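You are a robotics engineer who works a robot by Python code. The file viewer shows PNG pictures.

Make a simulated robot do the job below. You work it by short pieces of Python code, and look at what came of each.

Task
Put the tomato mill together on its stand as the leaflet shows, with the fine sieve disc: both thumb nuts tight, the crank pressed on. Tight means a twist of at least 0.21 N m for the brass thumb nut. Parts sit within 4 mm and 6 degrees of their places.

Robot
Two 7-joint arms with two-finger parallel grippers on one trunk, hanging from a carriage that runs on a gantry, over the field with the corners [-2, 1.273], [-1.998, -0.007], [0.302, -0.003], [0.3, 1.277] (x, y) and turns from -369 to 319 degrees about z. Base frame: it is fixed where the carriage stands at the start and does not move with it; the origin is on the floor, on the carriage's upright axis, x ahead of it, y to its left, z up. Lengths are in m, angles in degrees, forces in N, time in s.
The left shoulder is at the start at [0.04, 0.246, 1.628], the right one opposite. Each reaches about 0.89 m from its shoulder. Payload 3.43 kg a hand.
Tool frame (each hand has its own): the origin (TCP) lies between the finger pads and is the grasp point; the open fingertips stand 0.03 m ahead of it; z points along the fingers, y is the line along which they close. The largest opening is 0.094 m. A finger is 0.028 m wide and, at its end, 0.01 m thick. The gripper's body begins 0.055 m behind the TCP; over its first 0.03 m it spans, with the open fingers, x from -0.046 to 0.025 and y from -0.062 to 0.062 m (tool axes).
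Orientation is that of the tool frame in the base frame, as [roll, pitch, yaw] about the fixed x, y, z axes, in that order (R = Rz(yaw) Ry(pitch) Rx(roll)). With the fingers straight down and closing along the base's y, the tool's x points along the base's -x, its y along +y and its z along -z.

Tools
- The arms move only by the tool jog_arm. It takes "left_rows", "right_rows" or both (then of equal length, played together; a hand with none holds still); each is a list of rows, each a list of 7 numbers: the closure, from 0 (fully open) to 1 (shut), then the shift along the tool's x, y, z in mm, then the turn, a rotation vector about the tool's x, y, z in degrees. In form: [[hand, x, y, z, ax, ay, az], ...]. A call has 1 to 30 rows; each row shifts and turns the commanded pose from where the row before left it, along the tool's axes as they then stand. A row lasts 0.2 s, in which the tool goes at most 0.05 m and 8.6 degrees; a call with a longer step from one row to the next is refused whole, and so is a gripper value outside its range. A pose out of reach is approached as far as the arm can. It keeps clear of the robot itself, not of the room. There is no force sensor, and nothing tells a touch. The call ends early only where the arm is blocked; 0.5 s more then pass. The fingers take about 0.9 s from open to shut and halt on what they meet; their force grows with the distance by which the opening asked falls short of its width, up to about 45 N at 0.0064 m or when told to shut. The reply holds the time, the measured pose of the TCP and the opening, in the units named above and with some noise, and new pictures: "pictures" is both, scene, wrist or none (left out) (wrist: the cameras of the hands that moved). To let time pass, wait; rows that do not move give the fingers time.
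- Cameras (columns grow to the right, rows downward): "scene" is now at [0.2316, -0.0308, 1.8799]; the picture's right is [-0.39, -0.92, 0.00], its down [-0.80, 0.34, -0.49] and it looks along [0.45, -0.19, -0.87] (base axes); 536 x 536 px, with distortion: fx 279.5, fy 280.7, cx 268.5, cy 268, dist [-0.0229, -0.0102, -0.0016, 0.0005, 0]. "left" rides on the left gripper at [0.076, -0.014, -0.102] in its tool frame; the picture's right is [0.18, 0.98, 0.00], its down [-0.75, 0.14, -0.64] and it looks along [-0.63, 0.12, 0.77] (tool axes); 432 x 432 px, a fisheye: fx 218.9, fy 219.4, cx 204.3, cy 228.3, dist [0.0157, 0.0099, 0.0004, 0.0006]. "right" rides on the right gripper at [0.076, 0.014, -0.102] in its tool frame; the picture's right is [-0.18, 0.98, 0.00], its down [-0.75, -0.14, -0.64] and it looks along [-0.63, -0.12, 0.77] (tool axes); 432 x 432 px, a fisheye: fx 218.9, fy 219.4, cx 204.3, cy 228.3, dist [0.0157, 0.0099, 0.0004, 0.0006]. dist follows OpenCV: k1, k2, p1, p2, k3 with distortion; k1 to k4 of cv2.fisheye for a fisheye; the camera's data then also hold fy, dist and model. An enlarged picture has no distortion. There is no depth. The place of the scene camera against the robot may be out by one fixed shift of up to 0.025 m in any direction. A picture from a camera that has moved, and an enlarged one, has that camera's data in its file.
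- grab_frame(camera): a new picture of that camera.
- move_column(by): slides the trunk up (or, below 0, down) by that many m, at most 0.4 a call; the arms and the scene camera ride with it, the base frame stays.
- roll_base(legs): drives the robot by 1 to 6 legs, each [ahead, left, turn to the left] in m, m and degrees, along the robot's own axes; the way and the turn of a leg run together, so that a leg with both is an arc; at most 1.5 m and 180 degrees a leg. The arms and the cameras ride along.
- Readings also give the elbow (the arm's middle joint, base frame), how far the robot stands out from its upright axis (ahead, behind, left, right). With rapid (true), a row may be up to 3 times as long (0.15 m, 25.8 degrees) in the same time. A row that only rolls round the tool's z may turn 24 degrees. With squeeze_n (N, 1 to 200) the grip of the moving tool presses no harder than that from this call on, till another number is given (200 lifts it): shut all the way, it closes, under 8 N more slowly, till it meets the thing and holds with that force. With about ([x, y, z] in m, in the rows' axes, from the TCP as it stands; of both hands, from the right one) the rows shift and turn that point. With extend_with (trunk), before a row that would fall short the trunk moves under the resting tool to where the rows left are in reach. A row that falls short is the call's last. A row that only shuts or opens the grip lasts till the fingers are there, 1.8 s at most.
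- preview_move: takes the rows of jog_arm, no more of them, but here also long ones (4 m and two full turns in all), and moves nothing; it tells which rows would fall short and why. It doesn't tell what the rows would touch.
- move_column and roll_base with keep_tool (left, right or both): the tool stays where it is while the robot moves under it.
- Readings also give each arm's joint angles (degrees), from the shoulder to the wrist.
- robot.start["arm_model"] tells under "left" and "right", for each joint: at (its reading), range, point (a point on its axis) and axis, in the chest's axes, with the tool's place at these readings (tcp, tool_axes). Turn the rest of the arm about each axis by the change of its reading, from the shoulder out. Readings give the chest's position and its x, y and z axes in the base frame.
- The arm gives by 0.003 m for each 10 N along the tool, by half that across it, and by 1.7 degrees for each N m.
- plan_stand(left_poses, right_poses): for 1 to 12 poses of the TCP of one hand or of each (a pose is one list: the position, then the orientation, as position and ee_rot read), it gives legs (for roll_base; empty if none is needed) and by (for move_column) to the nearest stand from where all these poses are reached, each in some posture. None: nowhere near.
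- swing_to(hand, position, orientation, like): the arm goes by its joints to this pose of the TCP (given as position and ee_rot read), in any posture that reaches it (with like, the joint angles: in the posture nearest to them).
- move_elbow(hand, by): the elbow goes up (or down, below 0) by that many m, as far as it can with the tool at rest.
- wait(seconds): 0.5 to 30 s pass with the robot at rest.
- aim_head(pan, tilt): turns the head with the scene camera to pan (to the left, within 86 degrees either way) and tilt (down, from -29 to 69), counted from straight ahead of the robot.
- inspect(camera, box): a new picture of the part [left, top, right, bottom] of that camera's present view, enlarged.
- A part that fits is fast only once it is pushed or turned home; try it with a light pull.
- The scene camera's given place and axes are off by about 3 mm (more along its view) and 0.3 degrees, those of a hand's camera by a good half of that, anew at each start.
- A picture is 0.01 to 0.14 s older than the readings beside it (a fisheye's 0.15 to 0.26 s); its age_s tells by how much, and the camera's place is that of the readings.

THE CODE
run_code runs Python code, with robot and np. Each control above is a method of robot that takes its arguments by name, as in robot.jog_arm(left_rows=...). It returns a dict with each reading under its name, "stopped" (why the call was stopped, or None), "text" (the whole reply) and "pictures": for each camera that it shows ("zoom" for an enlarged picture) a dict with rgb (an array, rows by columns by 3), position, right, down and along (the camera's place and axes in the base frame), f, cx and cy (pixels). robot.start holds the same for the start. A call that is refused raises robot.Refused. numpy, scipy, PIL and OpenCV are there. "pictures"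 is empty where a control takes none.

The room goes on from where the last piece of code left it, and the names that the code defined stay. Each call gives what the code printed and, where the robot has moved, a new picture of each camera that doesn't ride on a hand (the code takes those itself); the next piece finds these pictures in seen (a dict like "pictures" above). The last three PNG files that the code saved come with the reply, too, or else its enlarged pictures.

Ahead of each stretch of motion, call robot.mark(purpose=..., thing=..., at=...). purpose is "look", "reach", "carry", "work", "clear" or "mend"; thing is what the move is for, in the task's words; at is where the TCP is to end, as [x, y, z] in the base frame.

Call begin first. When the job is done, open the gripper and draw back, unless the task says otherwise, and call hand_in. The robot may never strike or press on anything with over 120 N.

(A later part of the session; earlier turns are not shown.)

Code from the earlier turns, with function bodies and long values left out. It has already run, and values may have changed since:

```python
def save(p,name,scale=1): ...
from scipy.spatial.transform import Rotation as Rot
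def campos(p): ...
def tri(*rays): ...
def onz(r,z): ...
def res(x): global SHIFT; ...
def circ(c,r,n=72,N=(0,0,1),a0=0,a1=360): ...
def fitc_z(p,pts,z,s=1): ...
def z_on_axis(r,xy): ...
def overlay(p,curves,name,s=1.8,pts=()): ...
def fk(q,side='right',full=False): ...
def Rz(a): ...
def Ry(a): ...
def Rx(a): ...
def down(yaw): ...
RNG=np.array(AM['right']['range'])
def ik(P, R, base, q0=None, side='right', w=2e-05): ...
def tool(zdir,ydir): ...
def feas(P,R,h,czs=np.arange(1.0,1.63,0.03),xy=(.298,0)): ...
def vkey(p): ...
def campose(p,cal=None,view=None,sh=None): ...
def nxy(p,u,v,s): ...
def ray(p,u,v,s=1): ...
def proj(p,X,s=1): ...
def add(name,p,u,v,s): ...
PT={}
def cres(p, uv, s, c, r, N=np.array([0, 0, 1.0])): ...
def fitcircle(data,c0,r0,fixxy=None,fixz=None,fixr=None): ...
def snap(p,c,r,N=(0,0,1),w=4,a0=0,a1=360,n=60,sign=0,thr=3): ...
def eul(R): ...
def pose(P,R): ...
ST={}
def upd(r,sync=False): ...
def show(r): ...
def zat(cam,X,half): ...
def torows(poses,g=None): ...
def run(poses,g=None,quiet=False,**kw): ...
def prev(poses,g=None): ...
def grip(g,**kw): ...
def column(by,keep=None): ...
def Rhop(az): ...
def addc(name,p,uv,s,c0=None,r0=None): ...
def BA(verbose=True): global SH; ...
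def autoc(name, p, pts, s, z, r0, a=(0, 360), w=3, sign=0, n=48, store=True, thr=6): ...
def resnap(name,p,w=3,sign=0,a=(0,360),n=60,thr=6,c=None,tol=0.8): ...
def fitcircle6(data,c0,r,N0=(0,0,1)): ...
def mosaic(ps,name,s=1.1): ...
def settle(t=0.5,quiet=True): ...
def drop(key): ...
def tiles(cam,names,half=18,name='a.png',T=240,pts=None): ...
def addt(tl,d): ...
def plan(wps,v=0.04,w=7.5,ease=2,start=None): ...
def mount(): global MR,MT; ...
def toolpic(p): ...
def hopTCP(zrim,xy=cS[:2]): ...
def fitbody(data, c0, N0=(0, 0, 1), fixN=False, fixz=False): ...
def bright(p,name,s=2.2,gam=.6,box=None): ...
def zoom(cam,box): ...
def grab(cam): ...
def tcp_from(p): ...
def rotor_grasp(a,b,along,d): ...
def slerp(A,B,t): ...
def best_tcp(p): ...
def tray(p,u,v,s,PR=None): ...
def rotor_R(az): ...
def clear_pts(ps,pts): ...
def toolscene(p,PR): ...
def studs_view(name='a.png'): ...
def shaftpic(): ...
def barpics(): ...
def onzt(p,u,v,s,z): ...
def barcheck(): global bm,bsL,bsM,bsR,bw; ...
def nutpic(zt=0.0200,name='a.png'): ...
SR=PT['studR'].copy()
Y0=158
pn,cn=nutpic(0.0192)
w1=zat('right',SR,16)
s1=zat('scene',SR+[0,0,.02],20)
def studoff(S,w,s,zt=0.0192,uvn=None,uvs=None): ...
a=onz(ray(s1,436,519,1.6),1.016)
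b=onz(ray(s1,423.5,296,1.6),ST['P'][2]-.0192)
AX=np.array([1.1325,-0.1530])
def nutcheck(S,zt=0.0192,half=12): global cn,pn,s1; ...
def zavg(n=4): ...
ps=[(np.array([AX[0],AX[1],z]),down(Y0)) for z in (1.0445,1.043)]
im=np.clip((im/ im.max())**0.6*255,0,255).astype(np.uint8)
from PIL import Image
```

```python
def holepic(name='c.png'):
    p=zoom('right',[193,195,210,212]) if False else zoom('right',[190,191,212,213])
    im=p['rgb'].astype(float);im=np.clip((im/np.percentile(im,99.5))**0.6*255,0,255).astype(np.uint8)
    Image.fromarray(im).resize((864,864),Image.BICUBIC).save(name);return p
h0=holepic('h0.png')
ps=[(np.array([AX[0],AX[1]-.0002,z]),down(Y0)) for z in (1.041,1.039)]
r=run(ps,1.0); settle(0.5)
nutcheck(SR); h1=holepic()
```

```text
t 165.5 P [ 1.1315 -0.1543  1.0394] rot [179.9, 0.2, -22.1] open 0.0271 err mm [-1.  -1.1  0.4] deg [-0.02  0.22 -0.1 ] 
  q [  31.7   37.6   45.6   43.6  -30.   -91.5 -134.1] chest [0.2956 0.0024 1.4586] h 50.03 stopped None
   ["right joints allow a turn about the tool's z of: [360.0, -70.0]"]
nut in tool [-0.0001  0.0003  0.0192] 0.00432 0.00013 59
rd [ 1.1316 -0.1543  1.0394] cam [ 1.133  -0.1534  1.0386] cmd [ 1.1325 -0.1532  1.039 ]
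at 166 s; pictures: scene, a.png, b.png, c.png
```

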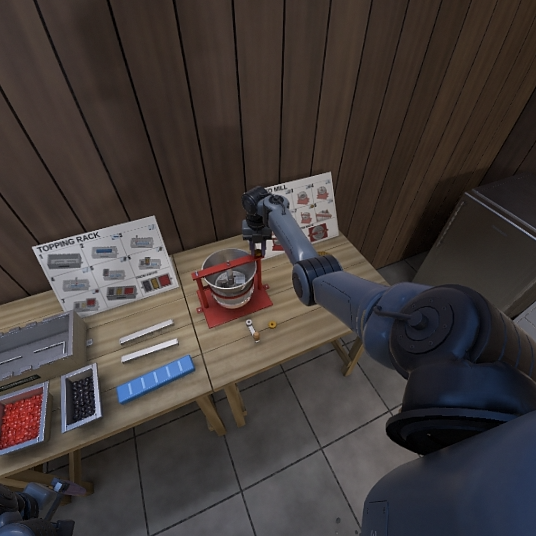

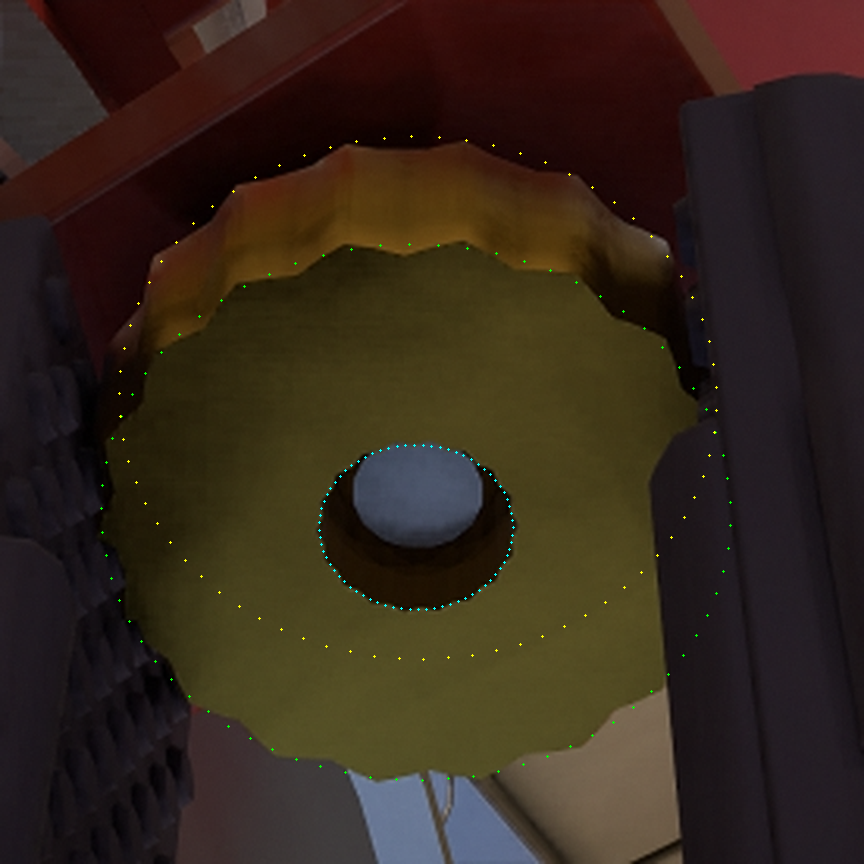

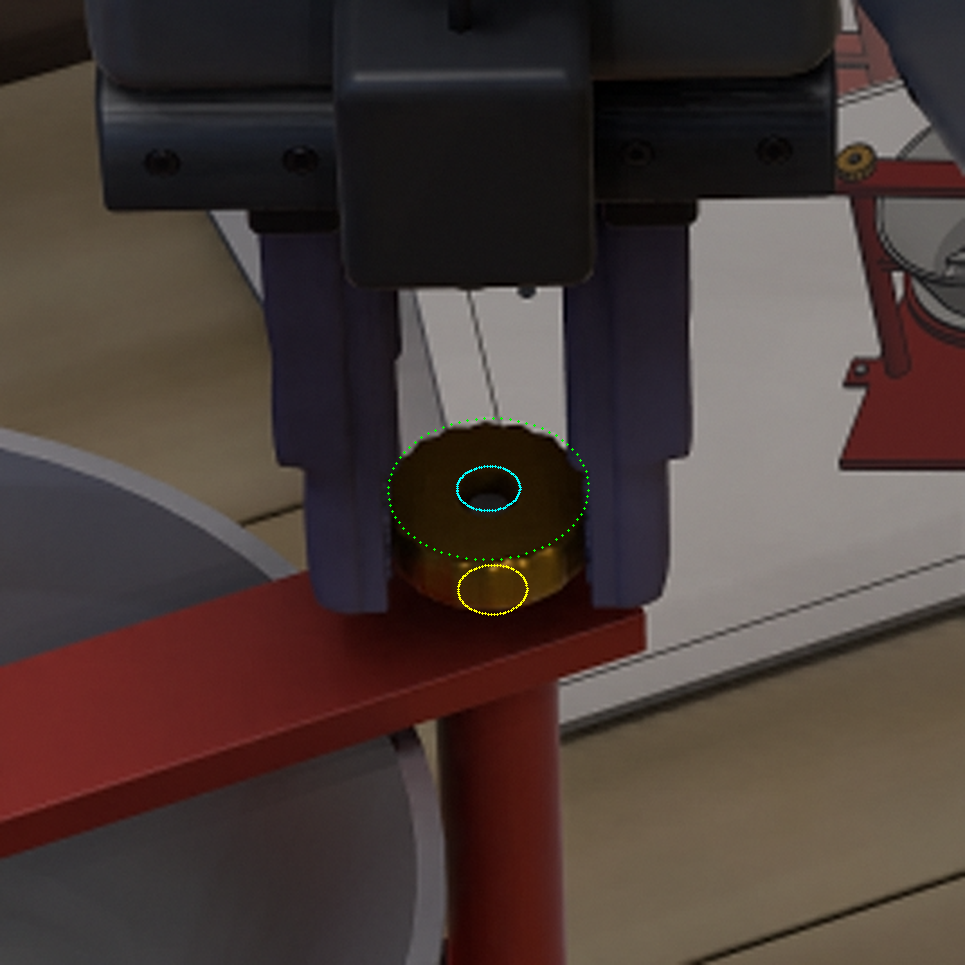

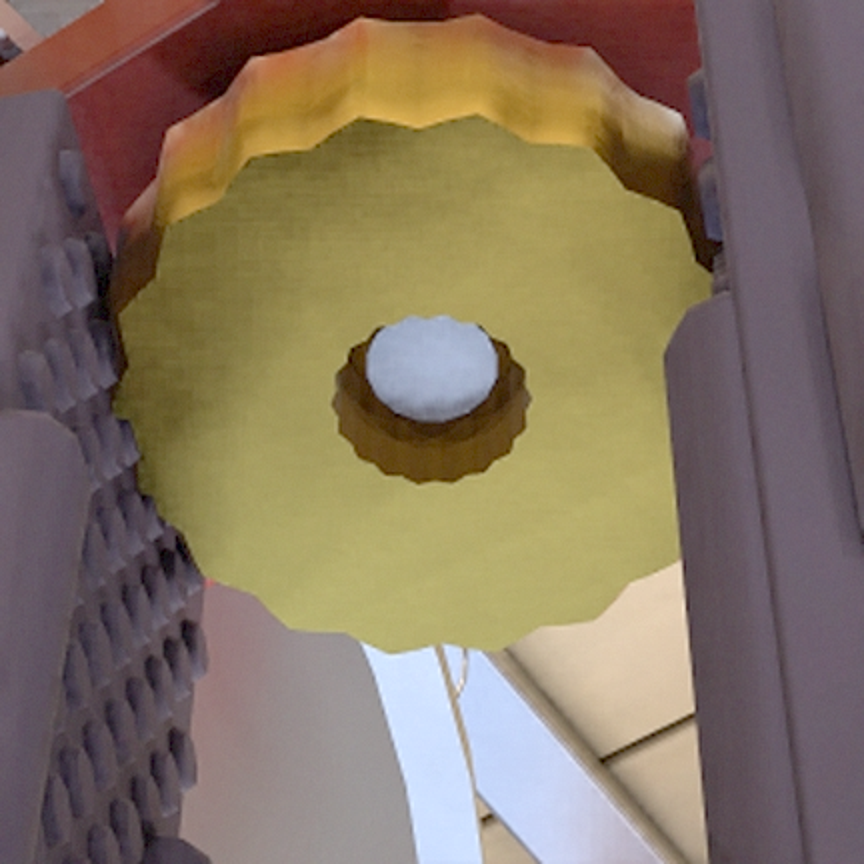

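```python
def studtop(p,zt=0.0192,guess=0.003):
    # depth of the stud's top face under the nut's top face, taking both as coaxial
    from scipy import ndimage as ndi
    t=toolpic(p);im=p['rgb'].astype(float)
    u0,v0=proj(t,np.array([0,0.0003,zt]))[0]
    m=(im[...,2]>im[...,0]*0.98)&(im[...,2]>45)
    yy,xx=np.mgrid[:m.shape[0],:m.shape[1]];m&=((xx-u0)**2+(yy-v0)**2<62**2)
    m=ndi.binary_opening(m,iterations=2);L,n=ndi.label(m)
    if n==0: return None
    k=1+np.argmax(ndi.sum(m,L,range(1,n+1)));mm=ndi.binary_fill_holes(L==k)
    ys,xs=np.nonzero(mm);uc=xs.mean();vb=ys.max()+.5
    zs=np.linspace(zt-.006,zt+.012,181)
    vs=[proj(t,circ([cn[0],cn[1],z],.003))[:,1].max() for z in zs]
    z=np.interp(-vb,-np.array(vs),zs)
    return round((z-zt)*1e3,2),round(uc,1),int(mm.sum())
print(studtop(pn))
ps=[(np.array([AX[0]+.0002,AX[1],z]),down(Y0)) for z in (1.0375,1.036)]
r=run(ps,1.0); settle(0.5)
nutcheck(SR); print(studtop(pn))
```

```text
(np.float64(3.47), np.float64(208.5), 2609)
t 166.6 P [ 1.1316 -0.1543  1.0394] rot [180.0, 0.2, -22.2] open 0.0271 err mm [-1.1 -1.3  3.4] deg [ 0.08  0.19 -0.2 ] 
  q [  31.8   37.7   45.6   43.3  -30.   -91.4 -134.1] chest [0.2955 0.0024 1.4589] h 50.03 stopped None
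   ["right joints allow a turn about the tool's z of: [360.0, -70.0]"]
nut in tool [-0.0002  0.0002  0.0192] 0.00425 0.00018 52
rd [ 1.1316 -0.1543  1.0394] cam [ 1.133  -0.1534  1.0386] cmd [ 1.1327 -0.153   1.036 ]
(np.float64(3.26), np.float64(208.6), 2672)
at 167 s; pictures: scene, a.png, b.png
```

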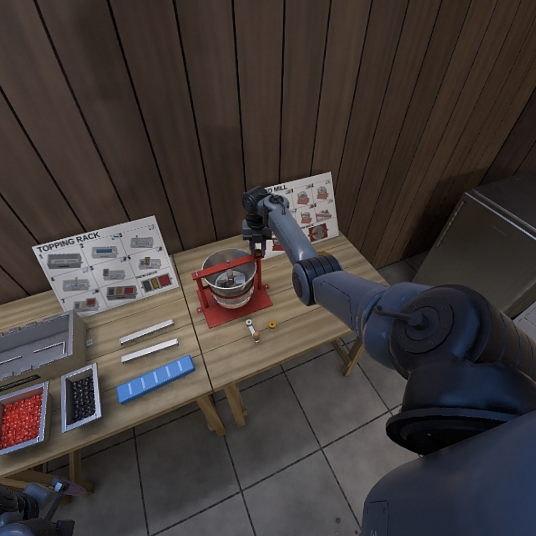

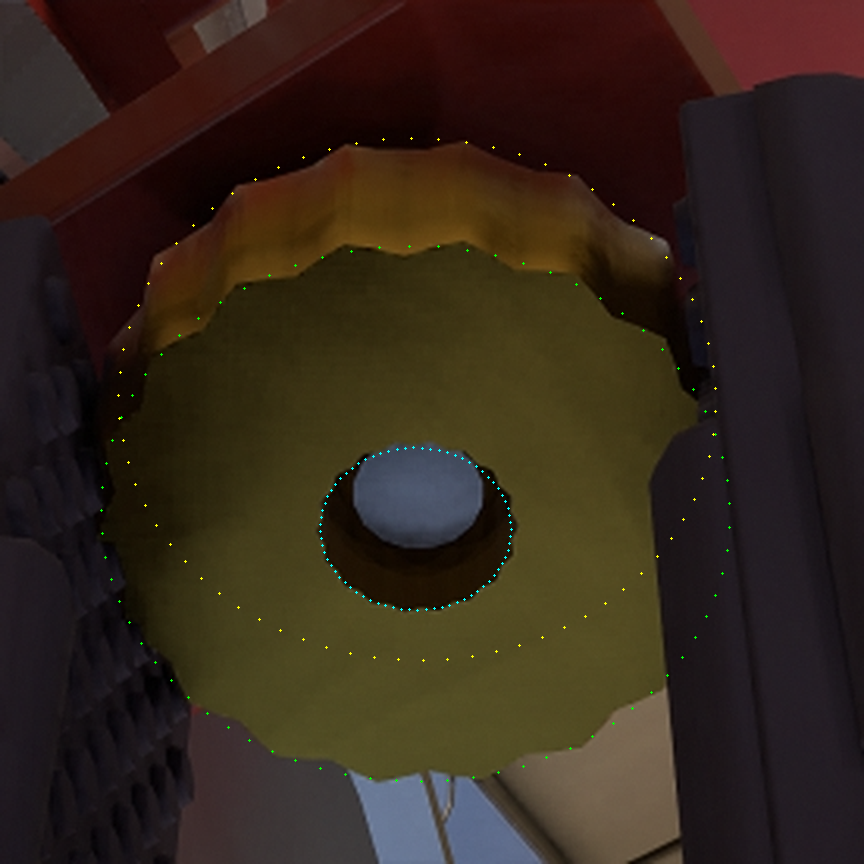

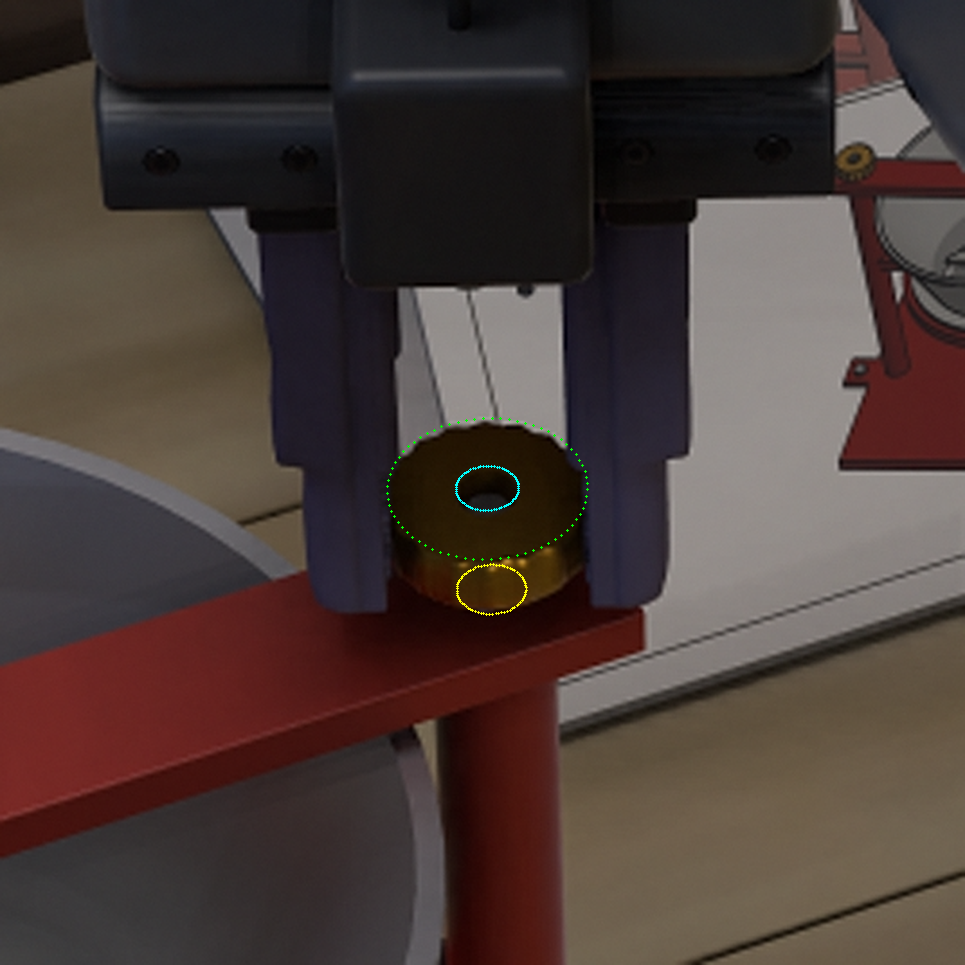

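```python
robot.mark(purpose="work",thing="brass thumb nut",at=[1.1327,-0.153,1.034])
def rollposes(ang,step=23.0,ease=1):
    m=1
    while True:
        i=np.arange(m);wt=np.minimum(1,np.minimum(i+1,m-i)/(ease+1))
        if wt.sum()*step>=abs(ang): break
        m+=1
    a=np.cumsum(wt)/wt.sum()*ang
    return [(ST['CP'].copy(),ST['CR']@Rz(x)) for x in a]
def twist():
    return Rot.from_matrix(ST['R'].T@ST['CR']).as_rotvec(degrees=True)[2]
ps=rollposes(298);prev(ps)
r=run(ps,1.0); settle(0.5)
nutcheck(SR); print(studtop(pn),'twist',twist())
```

```text
14 rows: every row is in reach
t 170.4 P [ 1.1338 -0.1518  1.0384] rot [-179.9, 0.2, 40.0] open 0.027 err mm [1.1 1.2 2.4] deg [-0.05  0.22 -0.  ] 
  q [ 57.8  38.9  44.6  14.4  62.1 -66.1  76.4] chest [0.2957 0.0016 1.4565] h 50.03 stopped None
   ["right joints allow a turn about the tool's z of: [90.0, -360.0]"]
nut in tool [0.0009 0.0005 0.0192] 0.0029 3e-05 60
rd [ 1.1338 -0.1518  1.0384] cam [ 1.1323 -0.1525  1.0376] cmd [ 1.1327 -0.153   1.036 ]
(np.float64(0.19), np.float64(208.6), 2869) twist -1.1227740778208459e-14
at 171 s; pictures: scene, a.png, b.png
```

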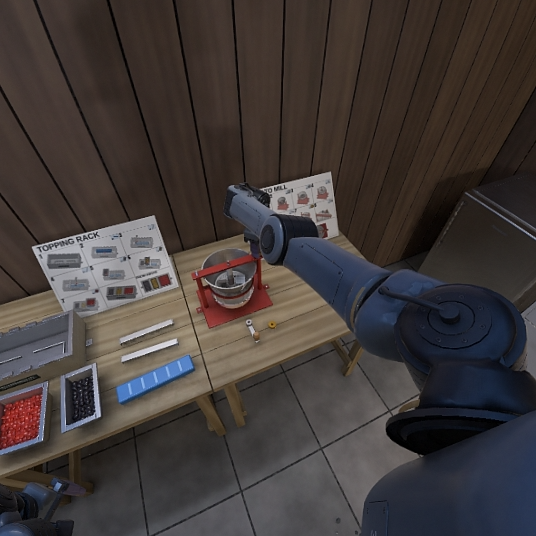

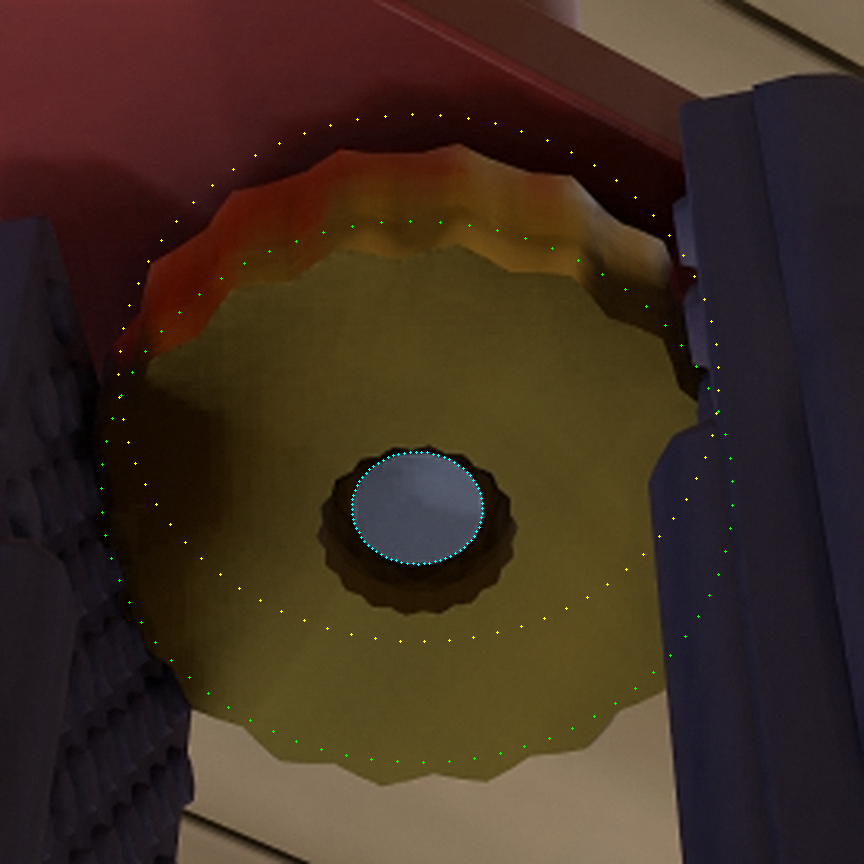

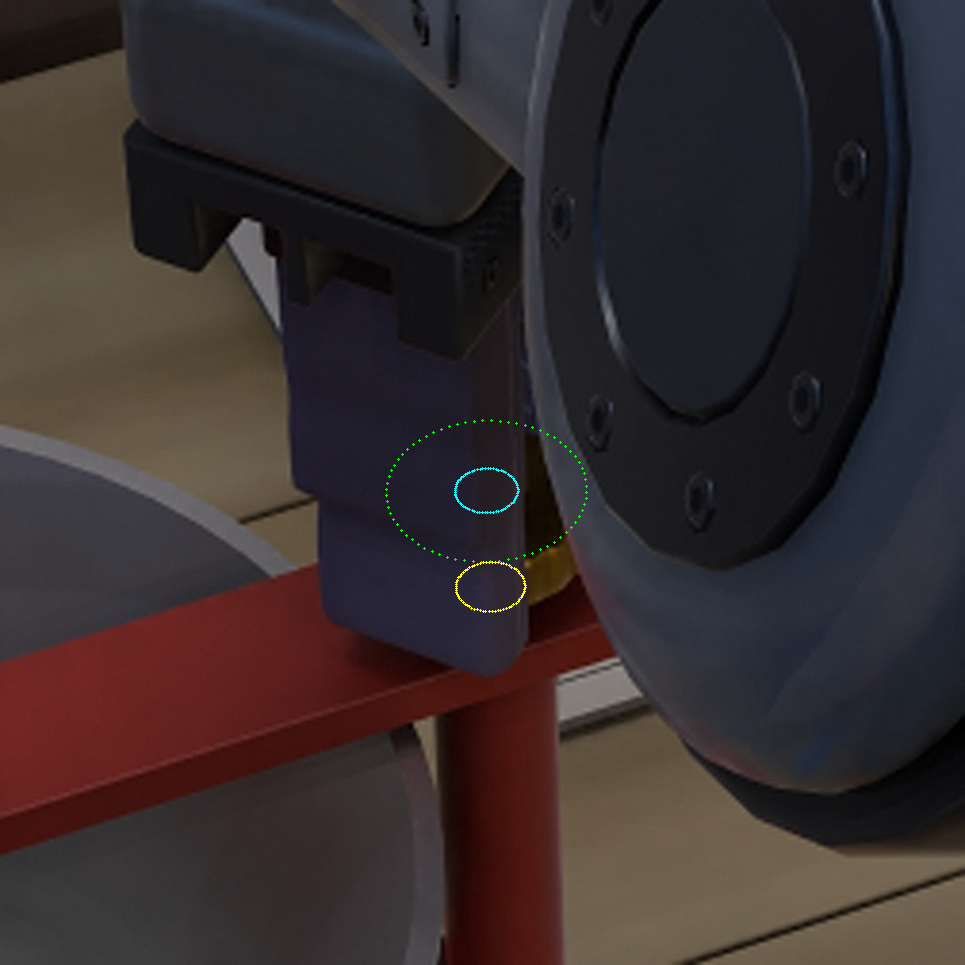

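```python
def nutgap(name='a.png',zt=None):
    # picture of the nut from the hand camera: depth of the stud's top under the nut's top (mm), and the knurl's phase
    from scipy import ndimage as ndi
    p=zoom('right',[178,170,226,218]);t=toolpic(p);im=p['rgb'].astype(float)
    m=(im[...,2]>im[...,0]*0.98)&(im[...,2]>45)
    yy,xx=np.mgrid[:m.shape[0],:m.shape[1]];m&=((xx-208)**2+(yy-255)**2<75**2)
    m=ndi.binary_opening(m,iterations=2);L,n=ndi.label(m)
    k=1+np.argmax(ndi.sum(m,L,range(1,n+1)));mm=ndi.binary_fill_holes(L==k)
    ys,xs=np.nonzero(mm);uc,vc=xs.mean(),ys.mean()
    save(p,name,2);print('stud top px',round(uc*2,1),round(vc*2,1),mm.sum());return p
def regrip(back,z=None):
    r=grip(0.60,quiet=True)
    ps=rollposes(-back);r=run(ps,0.60,quiet=True)
    if r['stopped']: return r
    if z is not None: run([(np.array([*ST['CP'][:2],z]),ST['CR'])],0.60,quiet=True)
    r=grip(1.0,quiet=True);show(r);return r
nutgap('c.png')
prev(rollposes(-335))
r=regrip(335)
if not r['stopped']:
    ps=rollposes(345);prev(ps);r=run(ps,1.0);settle(0.5);print('twist',twist());nutgap('a.png')
```

```text
stud top px 417.2 507.4 2833
16 rows: every row is in reach
t 177.1 P [ 1.1319 -0.1541  1.0369] rot [179.8, 0.1, 14.8] open 0.0289 err mm [-0.8 -1.1  0.9] deg [-0.22  0.05 -0.2 ] 
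  q [  34.8   44.    39.8   32.8  -50.3  -84.7 -151. ] chest [0.296  0.0002 1.4578] h 50.02 stopped None
   ["right joints allow a turn about the tool's z of: [360.0, -30.0]"]
16 rows: every row is in reach
t 180.7 P [ 1.1324 -0.1533  1.0364] rot [-179.9, 0.1, 29.7] open 0.0289 err mm [-0.3 -0.3  0.4] deg [ 0.04  0.14 -0.3 ] 
  q [ 56.8  38.5  44.7  15.4  61.3 -66.8  87.5] chest [0.2953 0.0012 1.4582] h 50.03 stopped None
   ["right joints allow a turn about the tool's z of: [80.0, -360.0]"]
twist -0.10017440600136998
stud top px 415.3 529.5 2945
at 181 s; pictures: scene, c.png, a.png
```

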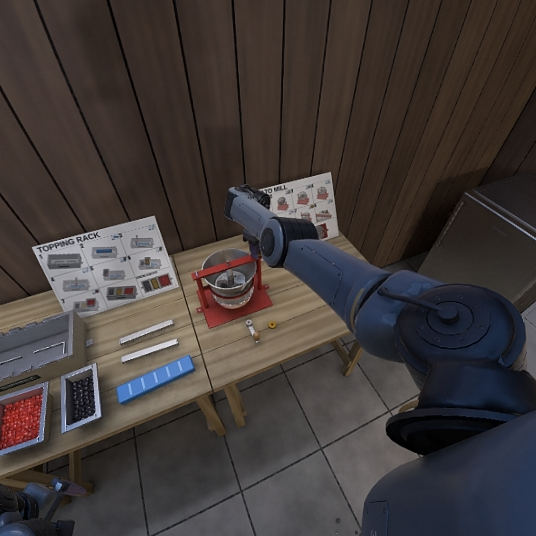

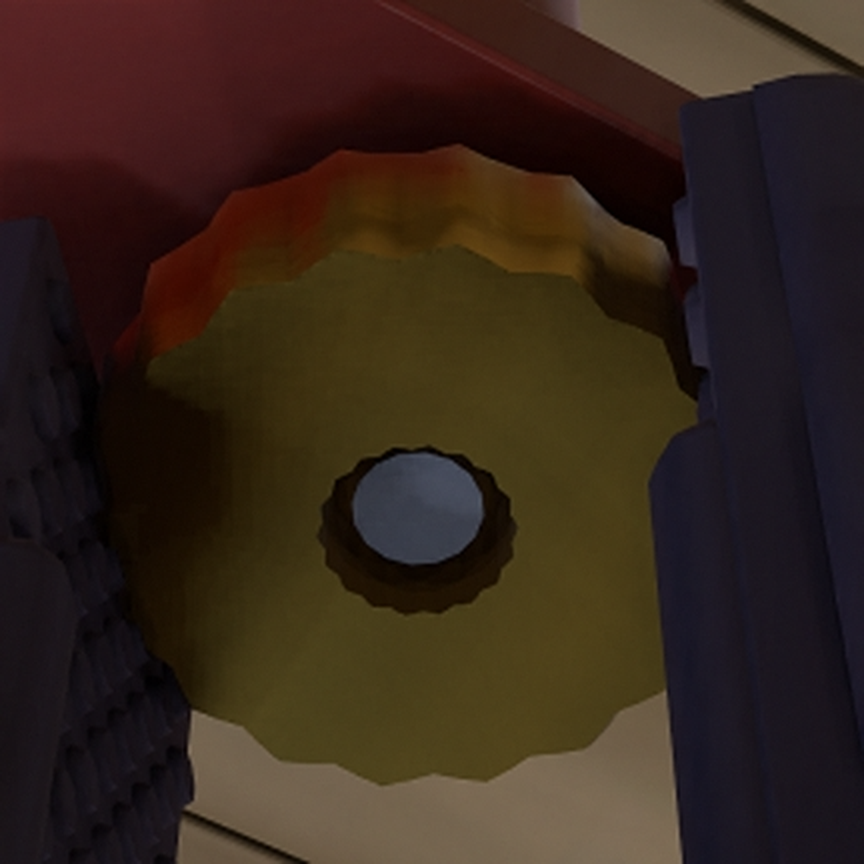

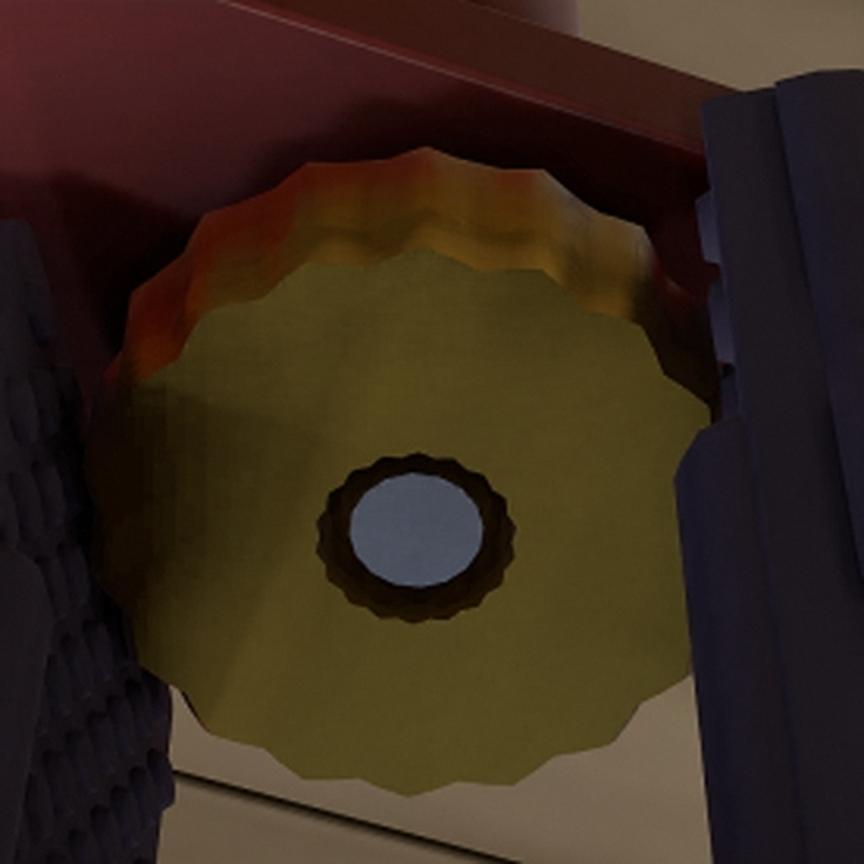

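```python
r=regrip(340)
if not r['stopped']:
    ps=rollposes(385);prev(ps);r=run(ps,1.0);settle(0.5);print('twist',twist());nutgap('a.png')
```

```text
t 187.1 P [ 1.1335 -0.1526  1.0372] rot [180.0, 0.0, 10.1] open 0.0271 err mm [0.8 0.4 1.2] deg [-0.  -0.   0.1] 
  q [  36.5   46.6   35.2   28.5  -55.4  -80.7 -140.5] chest [0.2962 0.0008 1.4582] h 50.03 stopped None
   ["right joints allow a turn about the tool's z of: [360.0, -40.0]"]
18 rows: every row is in reach
t 191.1 P [ 1.1334 -0.1518  1.0345] rot [-180.0, 0.1, -14.9] open 0.0271 err mm [ 0.7  1.2 -1.5] deg [0.03 0.1  0.1 ] 
  q [ 56.3  38.2  44.5  16.3  61.2 -67.3 132.2] chest [0.2962 0.0012 1.4594] h 50.03 stopped None
   ["right joints allow a turn about the tool's z of: [40.0, -360.0]"]
twist -0.09999997461523523
stud top px 416.9 543.1 2964
at 192 s; pictures: scene, a.png
```

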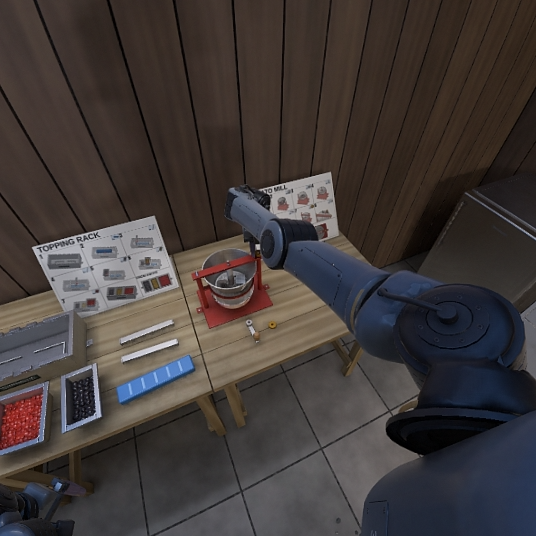

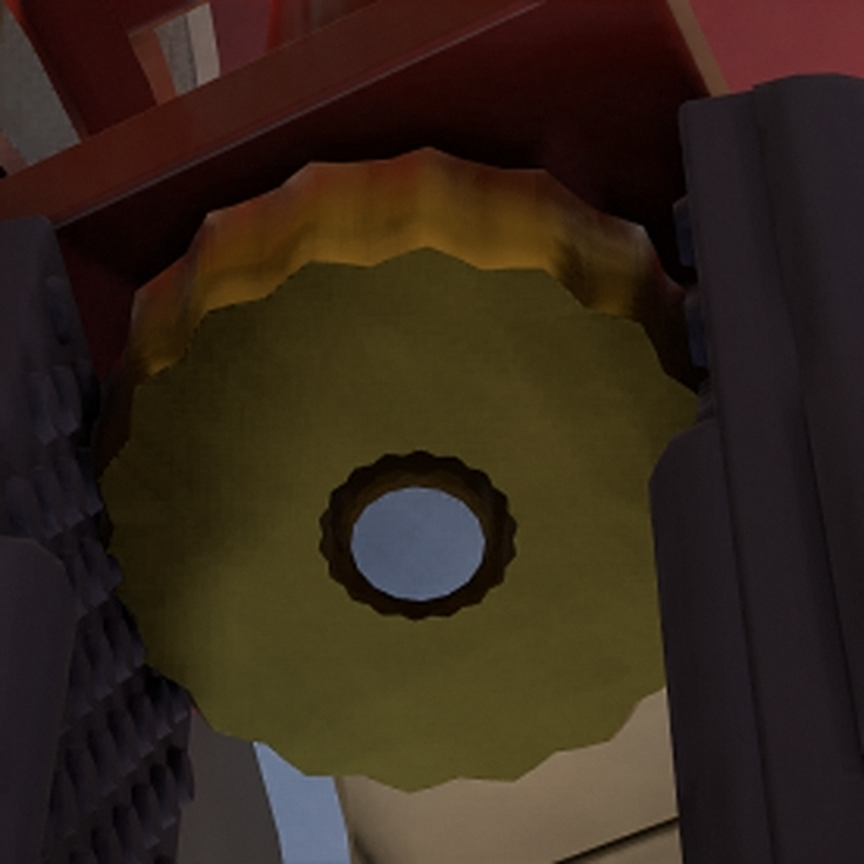

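```python
prev(rollposes(-405))
r=grip(0.60,quiet=True)
r=run(rollposes(-405),0.60)
if not r['stopped']:
    r=run([(np.array([*ST['CP'][:2],1.0350]),ST['CR'])],1.0,quiet=True,squeeze_n=22)
    r=grip(1.0)
    ps=rollposes(385);prev(ps);r=run(ps,1.0);settle(0.5);print('twist',twist());nutgap('a.png')
```

```text
19 rows: every row is in reach
t 196.5 P [ 1.1323 -0.1535  1.0361] rot [-180.0, -0.2, 30.2] open 0.038 err mm [-0.4 -0.5  0.1] deg [ 0.1  -0.17  0.2 ] 
  q [  42.3   51.5   20.7   19.   -61.5  -69.7 -152.5] chest [0.2963 0.0012 1.4592] h 50.03 stopped None
   ["right joints allow a turn about the tool's z of: [360.0, -20.0]"]
t 197.8 P [ 1.1314 -0.1531  1.0357] rot [-180.0, -0.2, 30.1] open 0.0271 err mm [-1.3 -0.1  0.7] deg [ 0.1  -0.17  0.1 ] 
  q [  42.3   51.5   20.7   18.9  -61.2  -69.6 -152.7] chest [0.2963 0.0012 1.4592] h 50.03 stopped None
   ["right joints allow a turn about the tool's z of: [360.0, -20.0]"]
18 rows: every row is in reach
t 201.8 P [ 1.1317 -0.1537  1.0346] rot [179.9, -0.2, 4.9] open 0.0271 err mm [-1.  -0.7 -0.4] deg [-0.08 -0.21 -0.1 ] 
  q [ 54.2  37.3  43.   19.3  60.7 -70.3 113.4] chest [0.2949 0.0007 1.4575] h 50.02 stopped None
   ["right joints allow a turn about the tool's z of: [60.0, -360.0]"]
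twist -0.10017440600134084
stud top px 414.9 547.4 2967
at 202 s; pictures: scene, a.png
```

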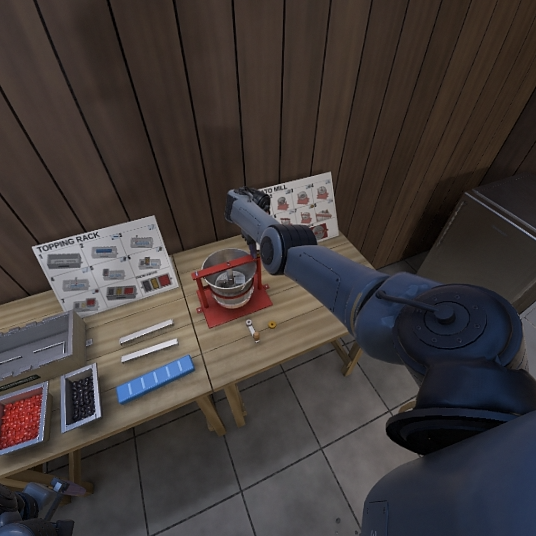

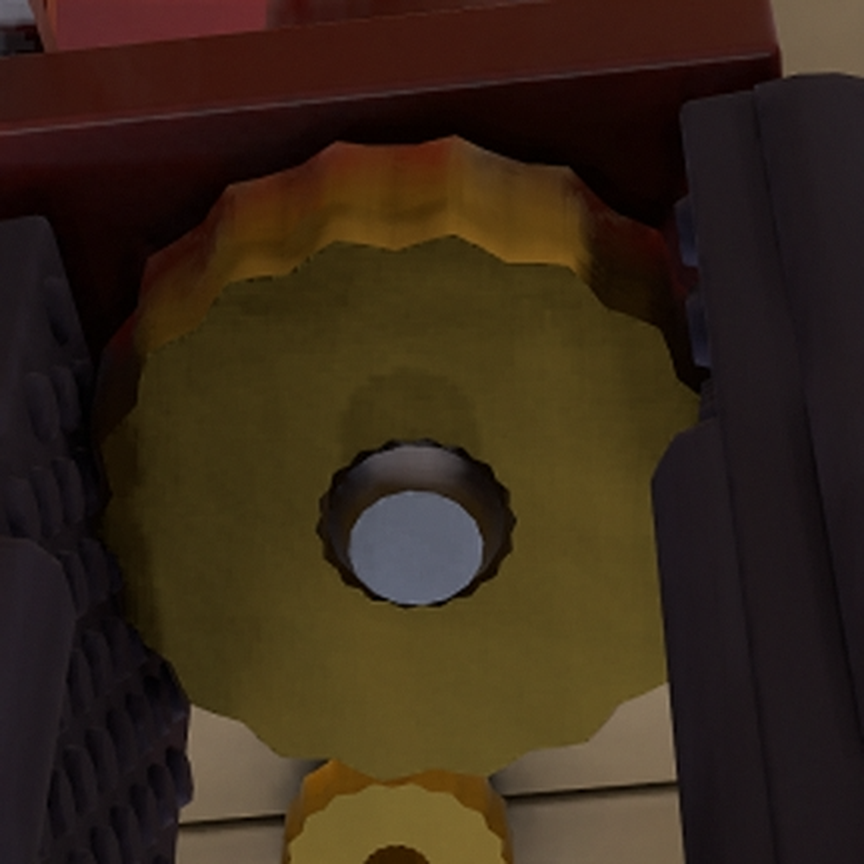

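```python
def snug(steps,thr=0.75):
    tot=0
    for s in steps:
        r=run([(ST['CP'].copy(),ST['CR']@Rz(s))],1.0,quiet=True);tot+=s
        print(tot,'twist',round(twist(),2),'open',r['right_opening'],'P',ST['P'],'J7',ST['q'][6],r['stopped'])
        if twist()>=thr or r['stopped'] or r['right_opening']>0.0277: break
snug([20,12,10,10])
nutgap('a.png')
```

```text
20 twist -0.0 open 0.0271 P [ 1.1317 -0.1536  1.0345] J7 131.8 None
32 twist 0.2 open 0.0271 P [ 1.1318 -0.1535  1.0345] J7 143.1 None
42 twist 0.6 open 0.0271 P [ 1.1317 -0.1534  1.0345] J7 152.3 None
52 twist 0.7 open 0.0273 P [ 1.1312 -0.1525  1.0349] J7 162.0 None
stud top px 411.9 542.4 3072
at 205 s; pictures: scene, a.png
```

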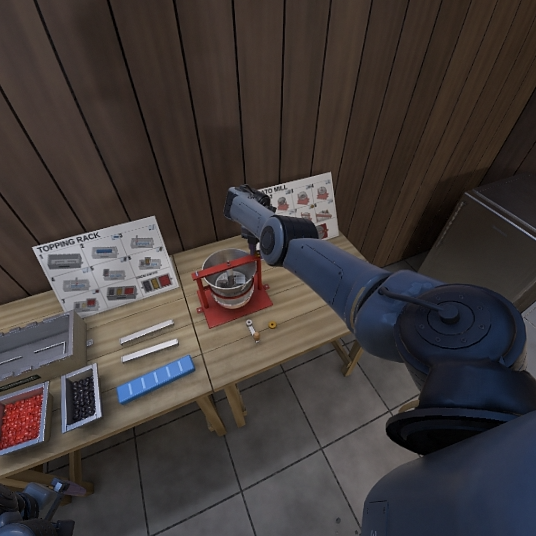

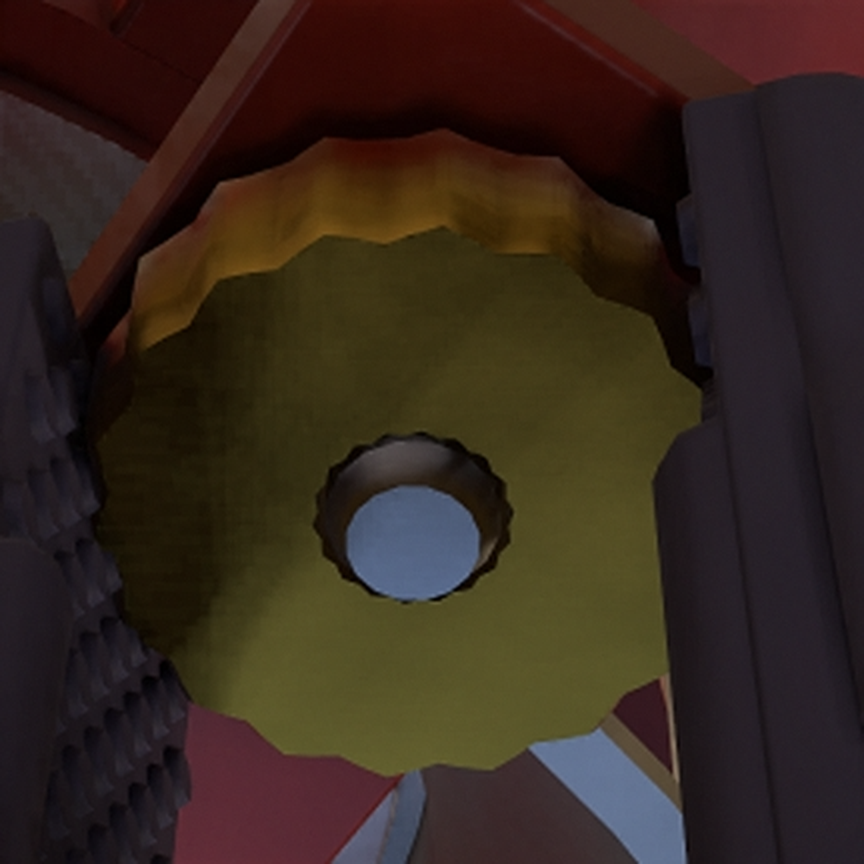

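```python
SL=PT['studL'].copy()
base=(ST['chest'][0],ST['chest'][1],ST['h'],ST['chest'][2])
def rng_at(P,base):
    out=[]
    for sgn in (1,-1):
        q,e=ik(P,down(10),base,[45,28,25,35,0,-85,0]);y=10
        while abs(y-10)<300:
            q2,e=ik(P,down(y+5*sgn),base,q)
            if e>3e-4 or q2[3]<12: break
            q=q2;y+=5*sgn
        out.append((y,q.round(0)))
    return out
print(RNG)
print('R',rng_at([SR[0],SR[1],1.035],base));print('L',rng_at([SL[0],SL[1],1.035],base))
print('L60',rng_at([SL[0],SL[1],1.035],(base[0],base[1],60,base[3])))
def yawpath(P_list,y0,y1,v=0.036,w=8.2,ease=1,fy=None):
    # position on a spline, yaw spread along it
    ps=plan([(p,ST['CR']) for p in P_list],v=0.004,ease=0);P=np.array([ST['CP']]+[p for p,_ in ps])
    s=np.r_[0,np.cumsum(np.linalg.norm(np.diff(P,axis=0),axis=1))];f=s/s[-1]
    Y=y0+(y1-y0)*(f if fy is None else np.interp(f,*fy))
    c=np.r_[0,np.cumsum(np.maximum(np.diff(s)/v,abs(np.diff(Y))/w))]
    m=1
    while True:
        i=np.arange(m);wt=np.minimum(1,np.minimum(i+1,m-i)/(ease+1))
        if wt.sum()>=c[-1]: break
        m+=1
    tt=np.cumsum(wt)/wt.sum()*c[-1]
    return [(np.array([np.interp(t,c,P[:,k]) for k in range(3)]),down(np.interp(t,c,Y))) for t in tt],np.interp(tt,c,Y)
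print(Rot.from_matrix(ST['CR']@down(-227).T).as_rotvec(degrees=True))
nA=PT['nutA']
ps,Y=yawpath([[*ST['CP'][:2],1.085],[1.04,-0.16,1.075],[nA[0],nA[1]-.005,1.04],[nA[0]-.0005,nA[1],0.87]],-227,5,fy=([0,.07,.95,1],[0,0,1,1]))
cam=clear_pts(ps,[np.array([.10,.014,-.085]),np.array([-.046,.062,-.055]),np.array([-.046,-.062,-.055]),np.array([0,.034,.0306]),np.array([0,-.034,.0306])])
for (p,R),y,c in zip(ps,Y,cam):
    d=np.linalg.norm(c[:,:2]-PT['shaft'][:2],axis=1);print(p.round(3),round(y),'cam',d[0].round(3),c[0,2].round(3),'body',d[1:3].min().round(3),c[1,2].round(3),'tips',d[3:].min().round(3),c[3,2].round(3))
prev(ps,0.6)
```

```text
[[ -66.  170.]
 [ -23.  147.]
 [-147.  147.]
 [   2.  144.]
 [ -84.   84.]
 [-115.  115.]
 [-172.  172.]]
R [(225, array([  43.,   52.,   19.,   17.,  -60.,  -69., -169.])), (-230, array([ 58.,  39.,  46.,  13.,  61., -65., 168.]))]
L [(130, array([ 59.,  33.,   9.,  12., -30., -74., -84.])), (-85, array([ 62.,  25.,  21.,  12.,  30., -75.,  74.]))]
L60 [(245, array([  53.,   47.,    5.,   13.,  -61.,  -64., -170.])), (-215, array([ 61.,  33.,  41.,  13.,  61., -64., 170.]))]
[0. 0. 0.]
[ 1.131 -0.153  1.053] -227 cam 0.203 1.138 body 0.039 1.108 tips 0.093 1.022
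[ 1.124 -0.154  1.068] -220 cam 0.198 1.153 body 0.036 1.123 tips 0.088 1.038
[ 1.115 -0.154  1.076] -212 cam 0.189 1.161 body 0.043 1.131 tips 0.085 1.045
[ 1.105 -0.155  1.079] -204 cam 0.178 1.164 body 0.059 1.134 tips 0.085 1.049
[ 1.094 -0.156  1.08 ] -196 cam 0.166 1.165 body 0.078 1.135 tips 0.088 1.05
[ 1.083 -0.157  1.08 ] -188 cam 0.152 1.165 body 0.099 1.135 tips 0.094 1.049
[ 1.071 -0.157  1.078] -180 cam 0.137 1.163 body 0.12 1.133 tips 0.103 1.047
[ 1.06  -0.157  1.076] -172 cam 0.12 1.161 body 0.14 1.131 tips 0.113 1.046
[ 1.049 -0.157  1.074] -164 cam 0.104 1.159 body 0.16 1.129 tips 0.124 1.043
[ 1.039 -0.156  1.071] -156 cam 0.088 1.156 body 0.178 1.126 tips 0.136 1.041
[ 1.028 -0.154  1.068] -148 cam 0.074 1.153 body 0.196 1.123 tips 0.149 1.038
[ 1.017 -0.152  1.065] -140 cam 0.065 1.15 body 0.212 1.12 tips 0.161 1.034
[ 1.007 -0.15   1.061] -132 cam 0.065 1.146 body 0.215 1.116 tips 0.166 1.03
[ 0.997 -0.147  1.057] -124 cam 0.075 1.142 body 0.21 1.112 tips 0.165 1.026
[ 0.988 -0.144  1.051] -116 cam 0.09 1.136 body 0.203 1.106 tips 0.164 1.02
[ 0.981 -0.142  1.042] -108 cam 0.107 1.127 body 0.196 1.097 tips 0.163 1.011
[ 0.976 -0.14   1.032] -100 cam 0.125 1.117 body 0.187 1.087 tips 0.162 1.002
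[ 0.972 -0.139  1.022] -92 cam 0.143 1.107 body 0.177 1.077 tips 0.161 0.991
[ 0.969 -0.137  1.011] -84 cam 0.16 1.096 body 0.167 1.066 tips 0.16 0.981
[ 0.966 -0.136  1.   ] -76 cam 0.177 1.085 body 0.157 1.055 tips 0.159 0.97
[ 0.964 -0.135  0.989] -68 cam 0.193 1.074 body 0.147 1.044 tips 0.16 0.959
[ 0.962 -0.134  0.978] -60 cam 0.209 1.063 body 0.139 1.033 tips 0.16 0.948
[ 0.961 -0.134  0.967] -52 cam 0.223 1.052 body 0.131 1.022 tips 0.162 0.937
[ 0.959 -0.133  0.956] -44 cam 0.236 1.041 body 0.125 1.011 tips 0.164 0.926
[ 0.958 -0.132  0.945] -36 cam 0.248 1.03 body 0.121 1.0 tips 0.167 0.914
[ 0.958 -0.132  0.934] -28 cam 0.259 1.019 body 0.12 0.989 tips 0.17 0.903
[ 0.957 -0.131  0.923] -20 cam 0.269 1.008 body 0.121 0.978 tips 0.174 0.892
[ 0.956 -0.131  0.911] -11 cam 0.277 0.996 body 0.125 0.966 tips 0.179 0.881
[ 0.956 -0.13   0.9  ] -3 cam 0.284 0.985 body 0.13 0.955 tips 0.183 0.87
[ 0.956 -0.13   0.887] 5 cam 0.29 0.972 body 0.138 0.942 tips 0.188 0.857
[ 0.956 -0.129  0.87 ] 5 cam 0.29 0.955 body 0.138 0.925 tips 0.188 0.839
31 rows: every row is in reach
at 205 s; pictures: scene
```

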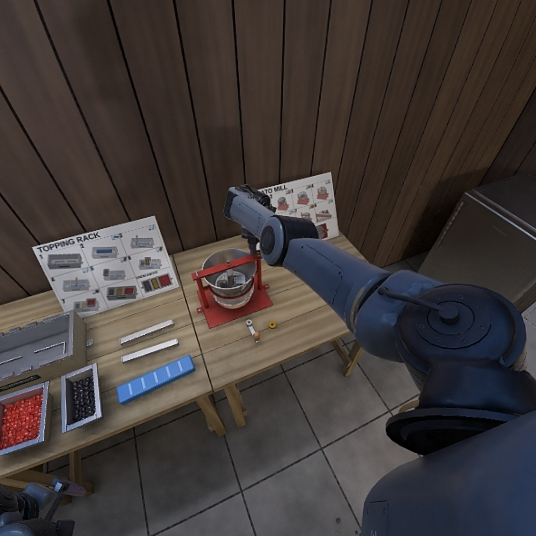

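```python
robot.mark(purpose="clear",thing="brass thumb nut",at=[1.1327,-0.153,1.07])
r=grip(0.54,quiet=True);print(r['right_opening'],twist())
robot.mark(purpose="reach",thing="brass thumb nut",at=[nA[0],nA[1],0.8335])
ps=[(np.array([*ST['CP'][:2],1.043]),ST['CR'])]+ps
r=run(ps[:2]+ps[2:-2]+ps[-1:] if False else ps,0.54); settle(0.5)
n1=zat('right',nA,22)
uv=snap(n1,nA,.0044,w=14,thr=2)
c,rr,sd=fitc_z(n1,uv,0.814); print(c,rr,sd,len(uv))
overlay(n1,[circ(c,.014),circ(c,rr),circ(c-[0,0,.010],.014)],'a.png',2)
print(tcp_from(n1)[0],ST['P'],ST['CP'])
sR=zat('scene',SR,12);save(sR,'b.png',1.6)
```

```text
0.0435 0.0005235987755848088
t 212.8 P [ 0.9555 -0.1285  0.8705] rot [180.0, 0.2, -175.1] open 0.0435 err mm [-0.1  0.9  0.5] deg [ 0.02 -0.2  -0.1 ] 
  q [  6.    7.9  50.3  74.   -3.6 -83.8  -2.1] chest [0.2954 0.0014 1.4589] h 50.03 stopped None
   ["right joints allow a turn about the tool's z of: [320.0, -290.0]"]
[ 0.955  -0.1297  0.814 ] 0.0043895728321916 7.23278979023385e-05 60
[ 0.9541 -0.1293  0.8702] [ 0.9553 -0.1283  0.8706] [ 0.9556 -0.1294  0.87  ]
at 213 s; pictures: scene, a.png, b.png
```

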